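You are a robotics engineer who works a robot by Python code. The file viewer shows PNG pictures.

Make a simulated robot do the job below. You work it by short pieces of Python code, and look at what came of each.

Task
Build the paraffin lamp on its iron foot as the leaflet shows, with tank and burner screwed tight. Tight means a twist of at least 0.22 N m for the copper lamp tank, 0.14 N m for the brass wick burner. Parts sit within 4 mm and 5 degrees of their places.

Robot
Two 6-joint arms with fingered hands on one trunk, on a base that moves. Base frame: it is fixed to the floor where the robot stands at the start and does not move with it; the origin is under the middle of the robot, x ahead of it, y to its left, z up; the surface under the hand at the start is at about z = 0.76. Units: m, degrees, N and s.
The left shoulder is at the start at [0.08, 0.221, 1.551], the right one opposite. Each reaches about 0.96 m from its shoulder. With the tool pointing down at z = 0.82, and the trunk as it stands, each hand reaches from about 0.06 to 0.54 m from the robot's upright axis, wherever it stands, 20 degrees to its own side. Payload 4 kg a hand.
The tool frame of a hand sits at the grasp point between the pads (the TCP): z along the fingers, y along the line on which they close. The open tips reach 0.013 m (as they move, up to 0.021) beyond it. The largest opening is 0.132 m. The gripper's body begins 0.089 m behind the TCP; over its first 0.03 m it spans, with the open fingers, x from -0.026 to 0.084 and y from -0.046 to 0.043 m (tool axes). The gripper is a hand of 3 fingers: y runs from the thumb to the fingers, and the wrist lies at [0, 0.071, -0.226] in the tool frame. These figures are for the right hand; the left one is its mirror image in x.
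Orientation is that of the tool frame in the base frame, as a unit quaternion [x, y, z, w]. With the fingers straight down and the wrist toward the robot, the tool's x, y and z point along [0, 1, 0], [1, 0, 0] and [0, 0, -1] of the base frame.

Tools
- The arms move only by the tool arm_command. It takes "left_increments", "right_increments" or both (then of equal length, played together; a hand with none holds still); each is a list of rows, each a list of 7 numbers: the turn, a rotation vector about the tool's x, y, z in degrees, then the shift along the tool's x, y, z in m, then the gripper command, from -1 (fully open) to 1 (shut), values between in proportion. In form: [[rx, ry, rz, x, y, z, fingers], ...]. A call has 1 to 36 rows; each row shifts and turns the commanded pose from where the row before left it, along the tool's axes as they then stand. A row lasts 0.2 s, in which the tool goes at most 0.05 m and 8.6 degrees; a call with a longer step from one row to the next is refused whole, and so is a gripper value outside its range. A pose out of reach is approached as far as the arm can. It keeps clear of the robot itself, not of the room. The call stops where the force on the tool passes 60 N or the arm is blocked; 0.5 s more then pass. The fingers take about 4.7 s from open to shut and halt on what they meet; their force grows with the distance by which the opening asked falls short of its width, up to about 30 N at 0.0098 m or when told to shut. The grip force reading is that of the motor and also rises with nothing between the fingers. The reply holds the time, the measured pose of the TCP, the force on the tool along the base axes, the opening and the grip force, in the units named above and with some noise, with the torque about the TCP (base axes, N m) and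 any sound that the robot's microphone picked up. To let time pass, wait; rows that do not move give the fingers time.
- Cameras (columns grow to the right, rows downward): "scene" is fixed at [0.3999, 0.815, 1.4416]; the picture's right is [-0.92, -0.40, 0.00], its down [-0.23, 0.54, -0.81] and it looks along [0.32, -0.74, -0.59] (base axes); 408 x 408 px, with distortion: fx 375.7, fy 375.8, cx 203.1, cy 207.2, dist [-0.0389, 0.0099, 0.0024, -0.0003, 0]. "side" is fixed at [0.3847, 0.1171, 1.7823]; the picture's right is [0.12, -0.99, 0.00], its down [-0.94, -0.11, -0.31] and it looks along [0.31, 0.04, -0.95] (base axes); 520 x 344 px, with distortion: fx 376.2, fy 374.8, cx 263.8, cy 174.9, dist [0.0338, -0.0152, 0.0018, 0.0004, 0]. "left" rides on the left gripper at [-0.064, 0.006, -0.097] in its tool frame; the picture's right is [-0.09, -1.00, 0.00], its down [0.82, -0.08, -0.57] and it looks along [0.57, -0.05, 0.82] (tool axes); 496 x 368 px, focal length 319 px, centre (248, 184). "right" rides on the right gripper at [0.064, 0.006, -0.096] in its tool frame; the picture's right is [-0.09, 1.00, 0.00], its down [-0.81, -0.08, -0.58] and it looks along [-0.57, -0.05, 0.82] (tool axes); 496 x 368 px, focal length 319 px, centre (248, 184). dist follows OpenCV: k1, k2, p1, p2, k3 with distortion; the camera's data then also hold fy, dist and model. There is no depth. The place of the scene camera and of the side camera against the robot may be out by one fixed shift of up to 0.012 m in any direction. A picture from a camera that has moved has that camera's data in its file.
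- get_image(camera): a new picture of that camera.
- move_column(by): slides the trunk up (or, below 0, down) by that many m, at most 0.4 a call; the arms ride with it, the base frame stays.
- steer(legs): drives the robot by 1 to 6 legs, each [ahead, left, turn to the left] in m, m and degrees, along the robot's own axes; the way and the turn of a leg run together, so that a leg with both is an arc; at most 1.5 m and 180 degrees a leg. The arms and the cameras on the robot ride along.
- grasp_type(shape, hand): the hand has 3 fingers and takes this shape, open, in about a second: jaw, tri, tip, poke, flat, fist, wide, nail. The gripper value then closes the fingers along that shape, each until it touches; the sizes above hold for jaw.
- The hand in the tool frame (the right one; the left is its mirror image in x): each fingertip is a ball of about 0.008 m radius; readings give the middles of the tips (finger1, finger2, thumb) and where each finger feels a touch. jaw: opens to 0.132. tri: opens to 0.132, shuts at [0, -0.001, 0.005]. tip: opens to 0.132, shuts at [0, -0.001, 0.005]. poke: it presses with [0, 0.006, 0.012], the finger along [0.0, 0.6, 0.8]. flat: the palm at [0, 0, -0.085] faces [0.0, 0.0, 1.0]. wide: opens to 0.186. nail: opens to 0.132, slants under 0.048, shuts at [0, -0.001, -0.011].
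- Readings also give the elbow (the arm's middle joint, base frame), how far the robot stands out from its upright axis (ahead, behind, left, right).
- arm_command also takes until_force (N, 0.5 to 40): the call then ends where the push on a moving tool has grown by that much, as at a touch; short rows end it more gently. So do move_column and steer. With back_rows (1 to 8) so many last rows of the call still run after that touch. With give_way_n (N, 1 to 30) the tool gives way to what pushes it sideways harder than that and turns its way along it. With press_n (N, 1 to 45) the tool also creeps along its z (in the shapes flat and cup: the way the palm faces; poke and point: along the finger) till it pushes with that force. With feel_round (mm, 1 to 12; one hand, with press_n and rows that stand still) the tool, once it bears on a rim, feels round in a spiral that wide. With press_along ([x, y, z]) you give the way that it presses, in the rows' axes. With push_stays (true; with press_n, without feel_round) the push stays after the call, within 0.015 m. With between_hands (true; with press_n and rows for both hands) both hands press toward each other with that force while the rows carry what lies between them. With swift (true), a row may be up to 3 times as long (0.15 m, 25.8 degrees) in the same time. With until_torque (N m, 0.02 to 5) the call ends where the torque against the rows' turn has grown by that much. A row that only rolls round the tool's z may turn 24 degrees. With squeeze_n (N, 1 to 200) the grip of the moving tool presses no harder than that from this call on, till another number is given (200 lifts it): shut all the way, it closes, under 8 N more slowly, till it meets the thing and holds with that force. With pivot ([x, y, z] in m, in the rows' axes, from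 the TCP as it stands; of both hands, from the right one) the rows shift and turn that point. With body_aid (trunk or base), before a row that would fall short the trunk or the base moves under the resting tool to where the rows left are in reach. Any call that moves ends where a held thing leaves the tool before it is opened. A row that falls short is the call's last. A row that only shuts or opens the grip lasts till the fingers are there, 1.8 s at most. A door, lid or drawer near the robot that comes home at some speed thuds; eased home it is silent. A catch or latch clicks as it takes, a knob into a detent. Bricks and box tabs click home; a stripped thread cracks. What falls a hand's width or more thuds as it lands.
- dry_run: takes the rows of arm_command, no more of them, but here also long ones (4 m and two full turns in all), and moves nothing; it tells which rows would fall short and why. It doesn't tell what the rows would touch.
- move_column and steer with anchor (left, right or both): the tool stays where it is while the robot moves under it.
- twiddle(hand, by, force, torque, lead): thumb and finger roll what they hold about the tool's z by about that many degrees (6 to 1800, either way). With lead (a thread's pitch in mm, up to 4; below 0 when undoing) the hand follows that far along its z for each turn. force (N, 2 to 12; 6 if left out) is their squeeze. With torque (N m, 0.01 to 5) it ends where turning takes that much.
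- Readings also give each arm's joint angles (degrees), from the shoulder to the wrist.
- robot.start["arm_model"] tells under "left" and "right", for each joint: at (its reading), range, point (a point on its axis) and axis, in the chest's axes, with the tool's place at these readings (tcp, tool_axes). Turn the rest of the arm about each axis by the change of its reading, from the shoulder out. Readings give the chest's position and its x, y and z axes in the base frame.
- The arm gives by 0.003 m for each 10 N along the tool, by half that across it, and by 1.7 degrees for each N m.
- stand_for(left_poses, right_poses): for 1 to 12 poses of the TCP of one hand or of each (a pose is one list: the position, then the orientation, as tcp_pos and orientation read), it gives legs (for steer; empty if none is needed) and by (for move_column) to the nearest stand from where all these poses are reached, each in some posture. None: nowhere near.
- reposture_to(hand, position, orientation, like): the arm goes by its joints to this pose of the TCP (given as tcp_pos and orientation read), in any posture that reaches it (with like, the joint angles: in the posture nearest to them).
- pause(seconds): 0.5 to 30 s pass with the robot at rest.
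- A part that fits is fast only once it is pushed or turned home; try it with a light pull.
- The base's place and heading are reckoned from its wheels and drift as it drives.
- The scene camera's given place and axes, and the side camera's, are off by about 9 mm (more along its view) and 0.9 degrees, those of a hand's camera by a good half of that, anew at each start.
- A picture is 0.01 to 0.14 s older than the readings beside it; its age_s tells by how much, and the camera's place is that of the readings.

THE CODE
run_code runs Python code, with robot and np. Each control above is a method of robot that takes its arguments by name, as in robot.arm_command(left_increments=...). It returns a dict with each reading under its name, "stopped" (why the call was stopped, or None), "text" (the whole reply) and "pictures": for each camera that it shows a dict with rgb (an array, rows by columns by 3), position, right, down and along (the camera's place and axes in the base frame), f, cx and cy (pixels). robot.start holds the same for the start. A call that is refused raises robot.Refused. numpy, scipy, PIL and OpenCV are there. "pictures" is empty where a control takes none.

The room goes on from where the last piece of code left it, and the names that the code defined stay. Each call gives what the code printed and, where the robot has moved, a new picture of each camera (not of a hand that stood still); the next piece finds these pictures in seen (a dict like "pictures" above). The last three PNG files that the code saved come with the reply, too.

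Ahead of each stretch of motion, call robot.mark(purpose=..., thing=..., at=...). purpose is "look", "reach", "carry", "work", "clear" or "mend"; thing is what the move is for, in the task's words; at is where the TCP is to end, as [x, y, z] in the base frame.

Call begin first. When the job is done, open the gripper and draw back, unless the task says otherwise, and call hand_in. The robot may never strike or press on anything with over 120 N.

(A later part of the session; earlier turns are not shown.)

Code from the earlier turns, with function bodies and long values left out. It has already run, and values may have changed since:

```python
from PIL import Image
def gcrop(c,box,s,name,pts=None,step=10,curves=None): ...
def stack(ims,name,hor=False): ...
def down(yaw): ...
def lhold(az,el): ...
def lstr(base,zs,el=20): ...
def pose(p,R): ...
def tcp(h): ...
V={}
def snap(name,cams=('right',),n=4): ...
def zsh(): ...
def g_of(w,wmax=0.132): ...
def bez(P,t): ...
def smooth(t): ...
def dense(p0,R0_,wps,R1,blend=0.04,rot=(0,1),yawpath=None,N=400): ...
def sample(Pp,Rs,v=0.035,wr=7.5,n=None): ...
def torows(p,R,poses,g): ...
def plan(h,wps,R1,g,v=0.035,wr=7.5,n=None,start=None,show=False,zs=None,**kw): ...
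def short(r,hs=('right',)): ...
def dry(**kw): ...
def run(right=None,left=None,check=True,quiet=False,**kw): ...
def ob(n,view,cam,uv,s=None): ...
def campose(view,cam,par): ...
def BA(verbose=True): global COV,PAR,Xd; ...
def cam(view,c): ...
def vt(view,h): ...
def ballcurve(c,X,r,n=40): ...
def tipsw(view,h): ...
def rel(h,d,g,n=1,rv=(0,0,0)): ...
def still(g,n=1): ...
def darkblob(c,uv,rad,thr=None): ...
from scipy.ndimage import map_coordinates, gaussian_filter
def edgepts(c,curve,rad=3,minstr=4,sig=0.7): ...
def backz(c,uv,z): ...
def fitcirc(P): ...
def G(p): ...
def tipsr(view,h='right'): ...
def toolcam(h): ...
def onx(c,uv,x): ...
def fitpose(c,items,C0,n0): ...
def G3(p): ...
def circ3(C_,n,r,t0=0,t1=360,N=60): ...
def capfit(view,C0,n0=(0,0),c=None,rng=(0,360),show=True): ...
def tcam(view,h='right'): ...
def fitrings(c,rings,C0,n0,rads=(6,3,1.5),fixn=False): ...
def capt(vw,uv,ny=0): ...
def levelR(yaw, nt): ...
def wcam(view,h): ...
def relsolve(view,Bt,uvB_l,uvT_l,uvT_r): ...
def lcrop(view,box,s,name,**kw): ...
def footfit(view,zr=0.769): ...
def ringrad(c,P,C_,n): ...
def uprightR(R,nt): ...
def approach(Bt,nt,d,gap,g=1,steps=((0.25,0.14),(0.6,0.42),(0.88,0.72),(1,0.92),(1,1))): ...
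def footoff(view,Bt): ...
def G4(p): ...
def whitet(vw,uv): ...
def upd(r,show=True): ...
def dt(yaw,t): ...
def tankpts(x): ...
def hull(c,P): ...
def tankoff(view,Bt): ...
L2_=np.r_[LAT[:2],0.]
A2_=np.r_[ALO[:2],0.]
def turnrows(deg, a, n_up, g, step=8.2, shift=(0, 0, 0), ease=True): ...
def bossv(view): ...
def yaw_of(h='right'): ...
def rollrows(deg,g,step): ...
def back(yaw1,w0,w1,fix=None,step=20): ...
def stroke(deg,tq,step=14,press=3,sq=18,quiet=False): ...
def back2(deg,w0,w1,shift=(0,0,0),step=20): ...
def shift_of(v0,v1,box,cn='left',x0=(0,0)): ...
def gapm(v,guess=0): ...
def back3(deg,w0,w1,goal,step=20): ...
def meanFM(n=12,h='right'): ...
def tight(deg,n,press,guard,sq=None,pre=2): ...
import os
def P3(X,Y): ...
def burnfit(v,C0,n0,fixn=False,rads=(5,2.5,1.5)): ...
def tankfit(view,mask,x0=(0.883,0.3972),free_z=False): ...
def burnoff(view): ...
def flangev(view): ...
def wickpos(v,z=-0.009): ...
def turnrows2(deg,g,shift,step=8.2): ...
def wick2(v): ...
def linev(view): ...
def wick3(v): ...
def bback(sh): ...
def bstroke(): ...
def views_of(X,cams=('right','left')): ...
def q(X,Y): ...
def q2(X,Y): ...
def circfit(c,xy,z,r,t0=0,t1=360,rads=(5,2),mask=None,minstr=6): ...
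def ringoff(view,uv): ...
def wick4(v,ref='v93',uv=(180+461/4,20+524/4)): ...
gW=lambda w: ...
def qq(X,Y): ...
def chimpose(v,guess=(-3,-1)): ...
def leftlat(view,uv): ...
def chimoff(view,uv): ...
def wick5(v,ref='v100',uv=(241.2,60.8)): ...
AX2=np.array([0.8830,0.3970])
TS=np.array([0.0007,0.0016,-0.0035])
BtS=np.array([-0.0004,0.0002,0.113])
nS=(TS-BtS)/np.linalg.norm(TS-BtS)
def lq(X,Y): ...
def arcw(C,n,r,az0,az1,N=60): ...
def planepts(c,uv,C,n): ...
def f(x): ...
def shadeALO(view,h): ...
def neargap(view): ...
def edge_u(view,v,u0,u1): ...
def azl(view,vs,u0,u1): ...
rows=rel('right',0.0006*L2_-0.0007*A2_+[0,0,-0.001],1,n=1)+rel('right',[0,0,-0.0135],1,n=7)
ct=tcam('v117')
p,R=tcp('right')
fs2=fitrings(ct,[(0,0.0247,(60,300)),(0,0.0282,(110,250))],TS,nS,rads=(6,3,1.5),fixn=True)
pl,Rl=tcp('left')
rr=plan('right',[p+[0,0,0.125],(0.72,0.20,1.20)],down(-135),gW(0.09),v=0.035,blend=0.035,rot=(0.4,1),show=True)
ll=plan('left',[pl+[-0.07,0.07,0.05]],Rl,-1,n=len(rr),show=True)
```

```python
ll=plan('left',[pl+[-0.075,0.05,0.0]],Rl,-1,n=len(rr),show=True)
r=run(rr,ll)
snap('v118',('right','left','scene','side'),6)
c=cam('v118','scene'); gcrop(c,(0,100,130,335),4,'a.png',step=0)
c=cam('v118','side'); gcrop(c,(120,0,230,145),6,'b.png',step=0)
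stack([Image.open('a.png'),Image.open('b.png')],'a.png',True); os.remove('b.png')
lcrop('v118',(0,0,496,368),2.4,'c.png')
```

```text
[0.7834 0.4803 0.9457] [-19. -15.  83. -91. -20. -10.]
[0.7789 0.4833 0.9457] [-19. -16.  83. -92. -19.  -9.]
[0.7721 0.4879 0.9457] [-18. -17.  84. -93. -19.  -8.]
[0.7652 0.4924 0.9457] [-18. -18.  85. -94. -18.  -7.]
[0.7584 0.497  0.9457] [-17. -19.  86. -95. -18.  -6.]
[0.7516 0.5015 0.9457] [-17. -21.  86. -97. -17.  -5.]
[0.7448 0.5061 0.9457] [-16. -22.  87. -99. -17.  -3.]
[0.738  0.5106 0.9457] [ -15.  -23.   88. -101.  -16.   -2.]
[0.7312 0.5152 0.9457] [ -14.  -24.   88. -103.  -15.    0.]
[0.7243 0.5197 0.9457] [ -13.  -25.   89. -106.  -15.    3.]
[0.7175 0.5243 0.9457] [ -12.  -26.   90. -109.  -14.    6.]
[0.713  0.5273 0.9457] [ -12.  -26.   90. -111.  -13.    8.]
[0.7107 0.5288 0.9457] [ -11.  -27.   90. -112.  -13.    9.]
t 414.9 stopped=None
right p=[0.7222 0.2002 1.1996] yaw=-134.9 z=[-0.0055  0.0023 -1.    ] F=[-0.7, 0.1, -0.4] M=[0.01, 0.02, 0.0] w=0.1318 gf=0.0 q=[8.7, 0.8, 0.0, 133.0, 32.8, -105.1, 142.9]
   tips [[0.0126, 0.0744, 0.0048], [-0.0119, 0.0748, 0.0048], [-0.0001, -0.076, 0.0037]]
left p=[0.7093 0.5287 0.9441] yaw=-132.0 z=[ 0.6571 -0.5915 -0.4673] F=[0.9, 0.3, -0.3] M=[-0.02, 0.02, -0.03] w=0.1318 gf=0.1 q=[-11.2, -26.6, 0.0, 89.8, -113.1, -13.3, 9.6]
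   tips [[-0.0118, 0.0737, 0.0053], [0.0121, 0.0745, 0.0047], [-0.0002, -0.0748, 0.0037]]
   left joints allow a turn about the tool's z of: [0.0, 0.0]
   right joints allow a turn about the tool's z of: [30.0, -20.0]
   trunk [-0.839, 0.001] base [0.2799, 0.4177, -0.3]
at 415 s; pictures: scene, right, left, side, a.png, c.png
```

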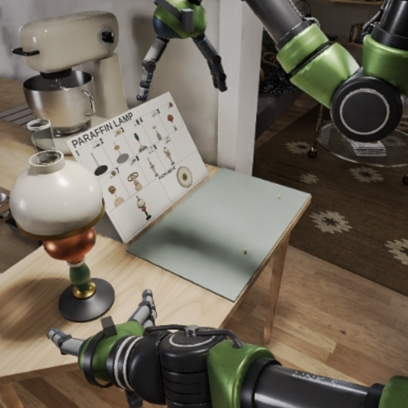

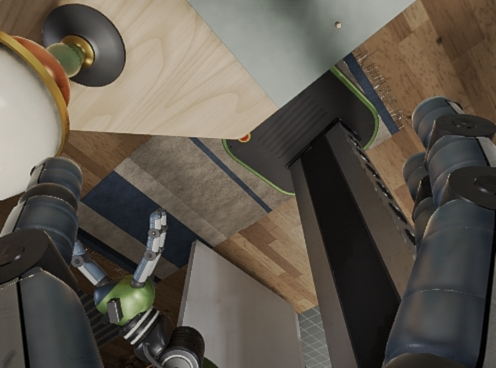

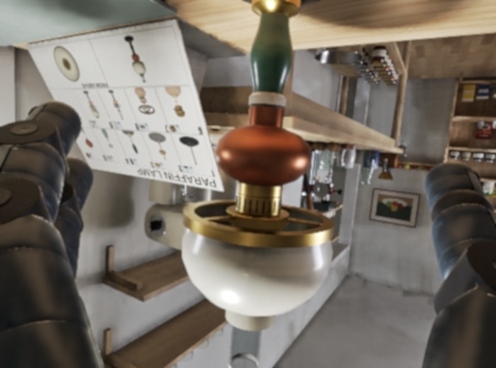

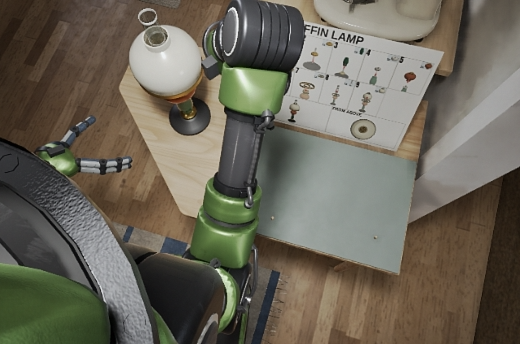

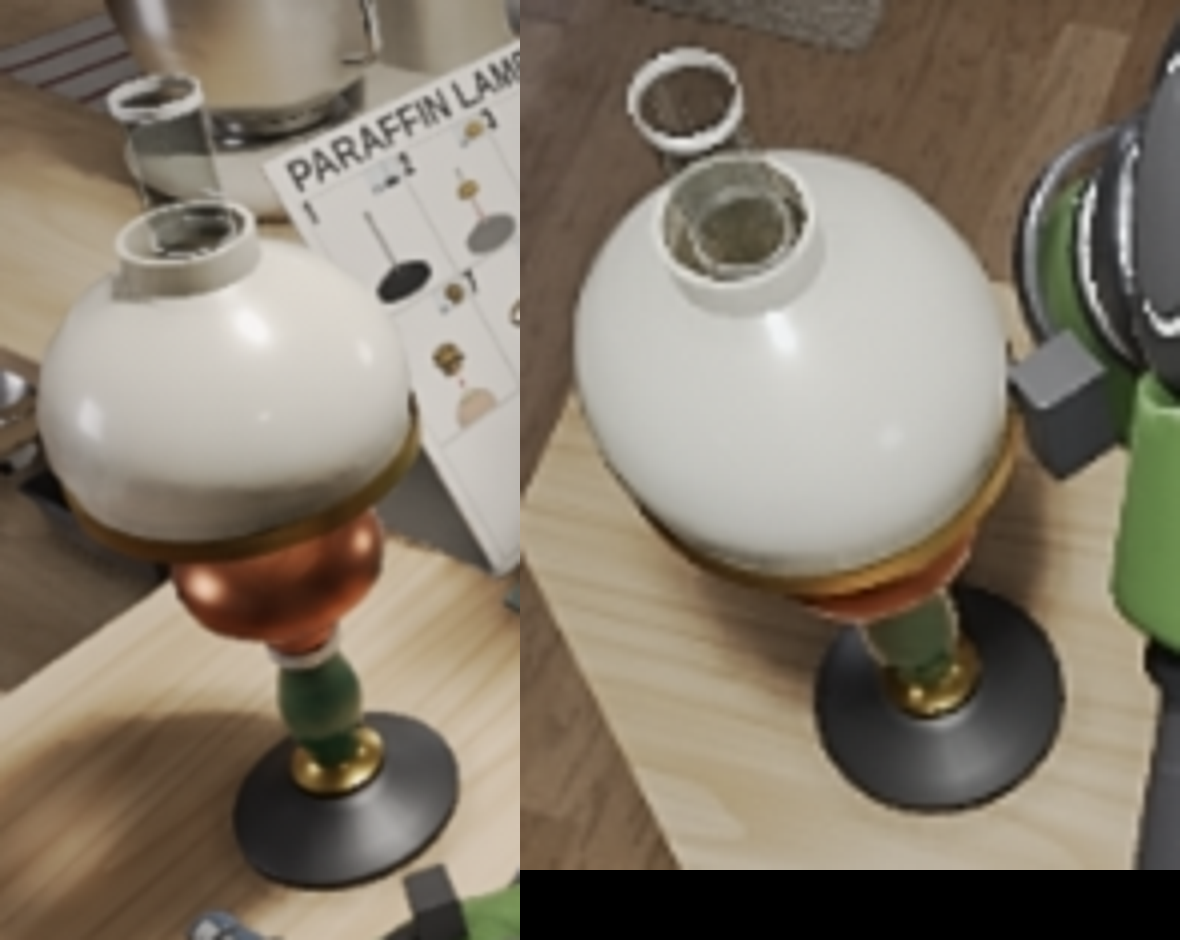

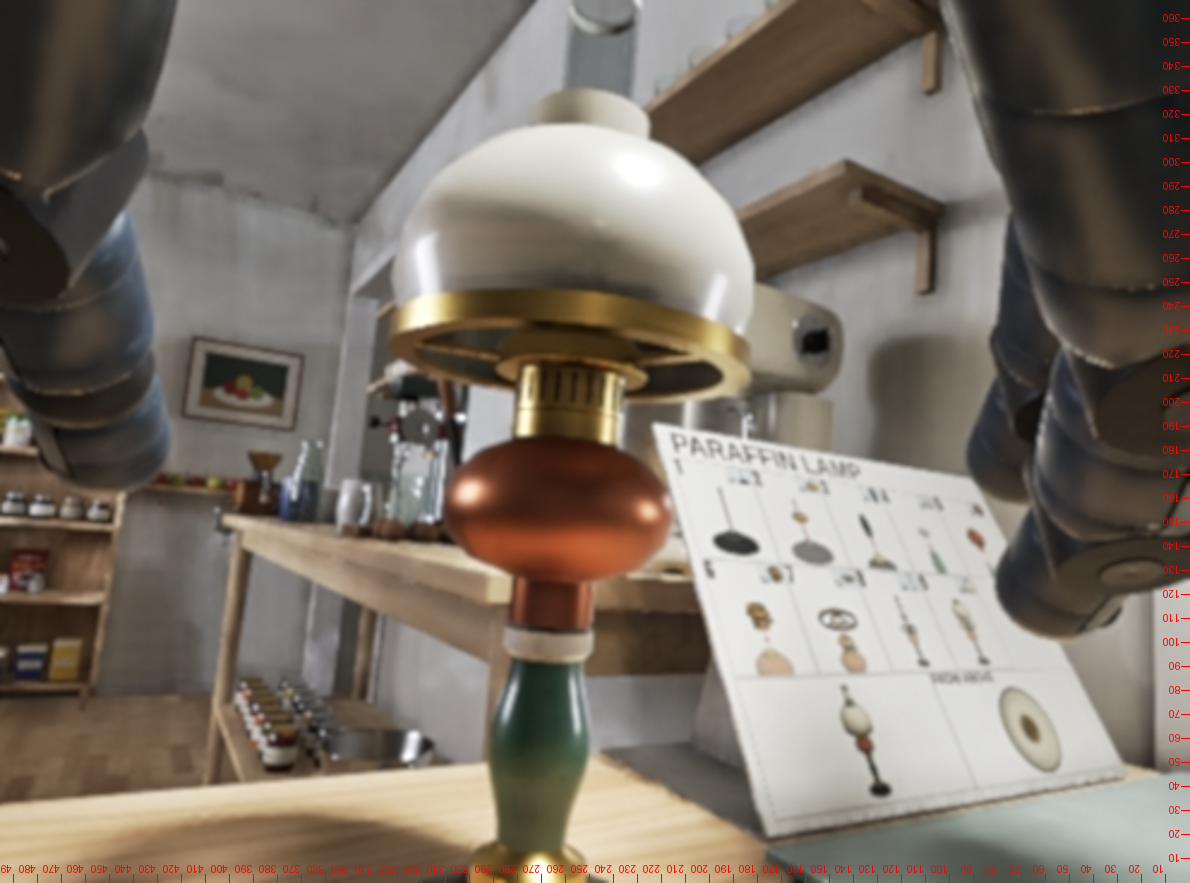

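```python
parts=[('green',(490,742),(589,750)),('white',(503,640),(593,646)),('boss',(512,600),(592,606)),('tank',(446,498),(671,514)),('burner',(516,412),(618,420)),('ring',(390,338),(750,372)),('shade',(393,275),(753,300)),('neck',(529,112),(650,123)),('chimney',(568,50),(636,56))]
Z=[];Lt=[]
for nm,a,b in parts:
    o=[]
    for X,Y in(a,b):
        u=496-X/2.4; v=int(368-Y/2.4); ue,g=edge_u('v118',v,int(u)-3,int(u)+4); o.append(leftlat('v118',(ue,v+0.5)))
    o=np.array(o); Z.append(o[:,1].mean()); Lt.append(o[:,0].mean())
Z=np.array(Z);Lt=np.array(Lt); k=np.polyfit(Z[:6],Lt[:6],1)
for (nm,_,_),z,l in zip(parts,Z,Lt): print(nm,round(z,3),'off axis mm',round(l-np.polyval(k,z),1))
print('foot moved px',shift_of('v52','v118',(180,108,214,138),'side'))
```

```text
green 0.844 off axis mm 0.6
white 0.887 off axis mm -0.8
boss 0.904 off axis mm -1.0
tank 0.945 off axis mm 2.7
burner 0.986 off axis mm -2.9
ring 1.014 off axis mm 1.3
shade 1.045 off axis mm 3.7
neck 1.127 off axis mm 2.5
chimney 1.16 off axis mm -0.2
foot moved px [-0.0835  0.0381]
at 415 s; pictures: none, as the robot has not moved
```

```python
lcrop('v118',(175,150,345,345),5.5,'a.png')
lcrop('v118',(205,0,325,175),5.5,'b.png')
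def bis(view,a,b):
    c=wcam(view,'left'); o=np.asarray(c['position']); D=np.r_[AX2,0]-o; dist=np.hypot(*D[:2]); az=[];z=[]
    for u_ in(a,b):
        d=onx(c,u_,o[0]+0.2)-o; az.append(np.arctan2(d[1],d[0])); z.append(o[2]+d[2]/np.hypot(*d[:2])*dist)
    return round((np.mean(az)-np.arctan2(D[1],D[0]))*dist*1e3,1),round(np.mean(z),3),round(np.sin(abs(az[0]-az[1])/2)*dist*1e3,1)
for nm,a,b in(('burner',(399,640),(645,655)),('flange',(354,525),(702,548)),('ring',(110,455),(945,525)),('shade',(118,300),(948,365))):
    print(nm,bis('v117',lq(*a),lq(*b)))
```

```text
burner (np.float64(0.9), np.float64(0.983), np.float64(24.0))
flange (np.float64(1.6), np.float64(1.005), np.float64(34.2))
ring (np.float64(2.2), np.float64(1.011), np.float64(79.0))
shade (np.float64(3.7), np.float64(1.042), np.float64(79.6))
at 415 s; pictures: a.png, b.png
```

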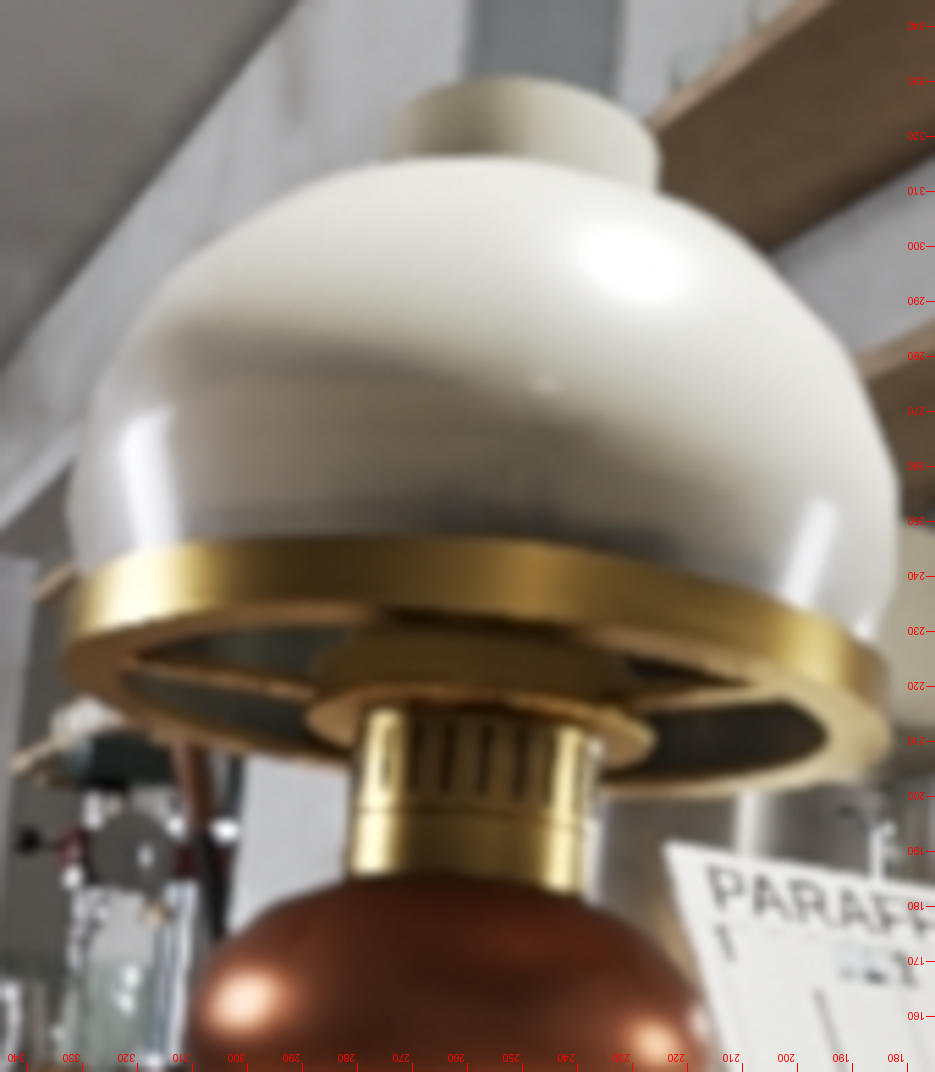

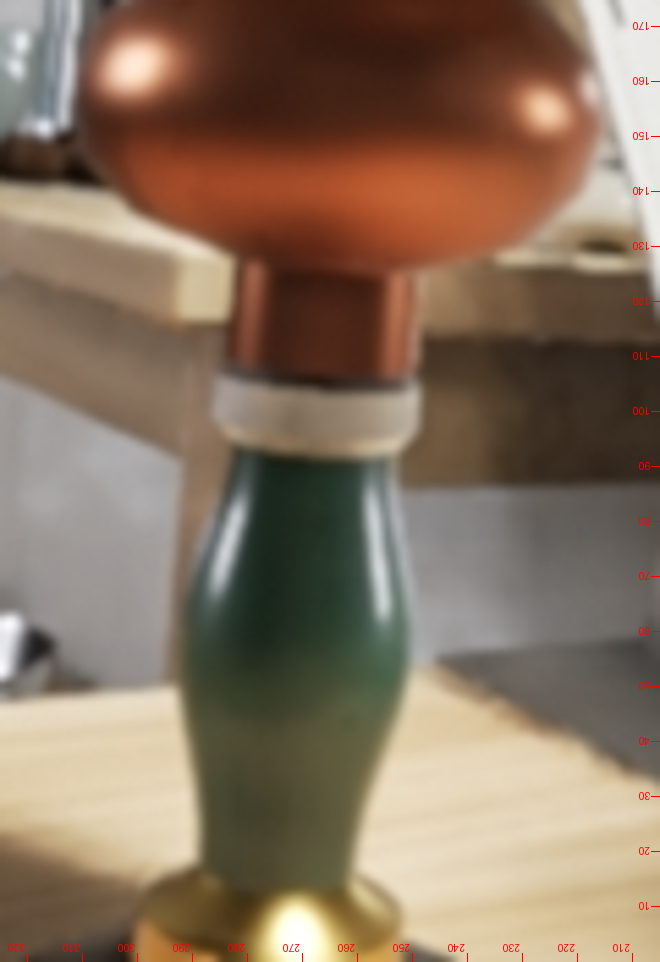

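Request:
hand_in()

```text
Handed in.
```

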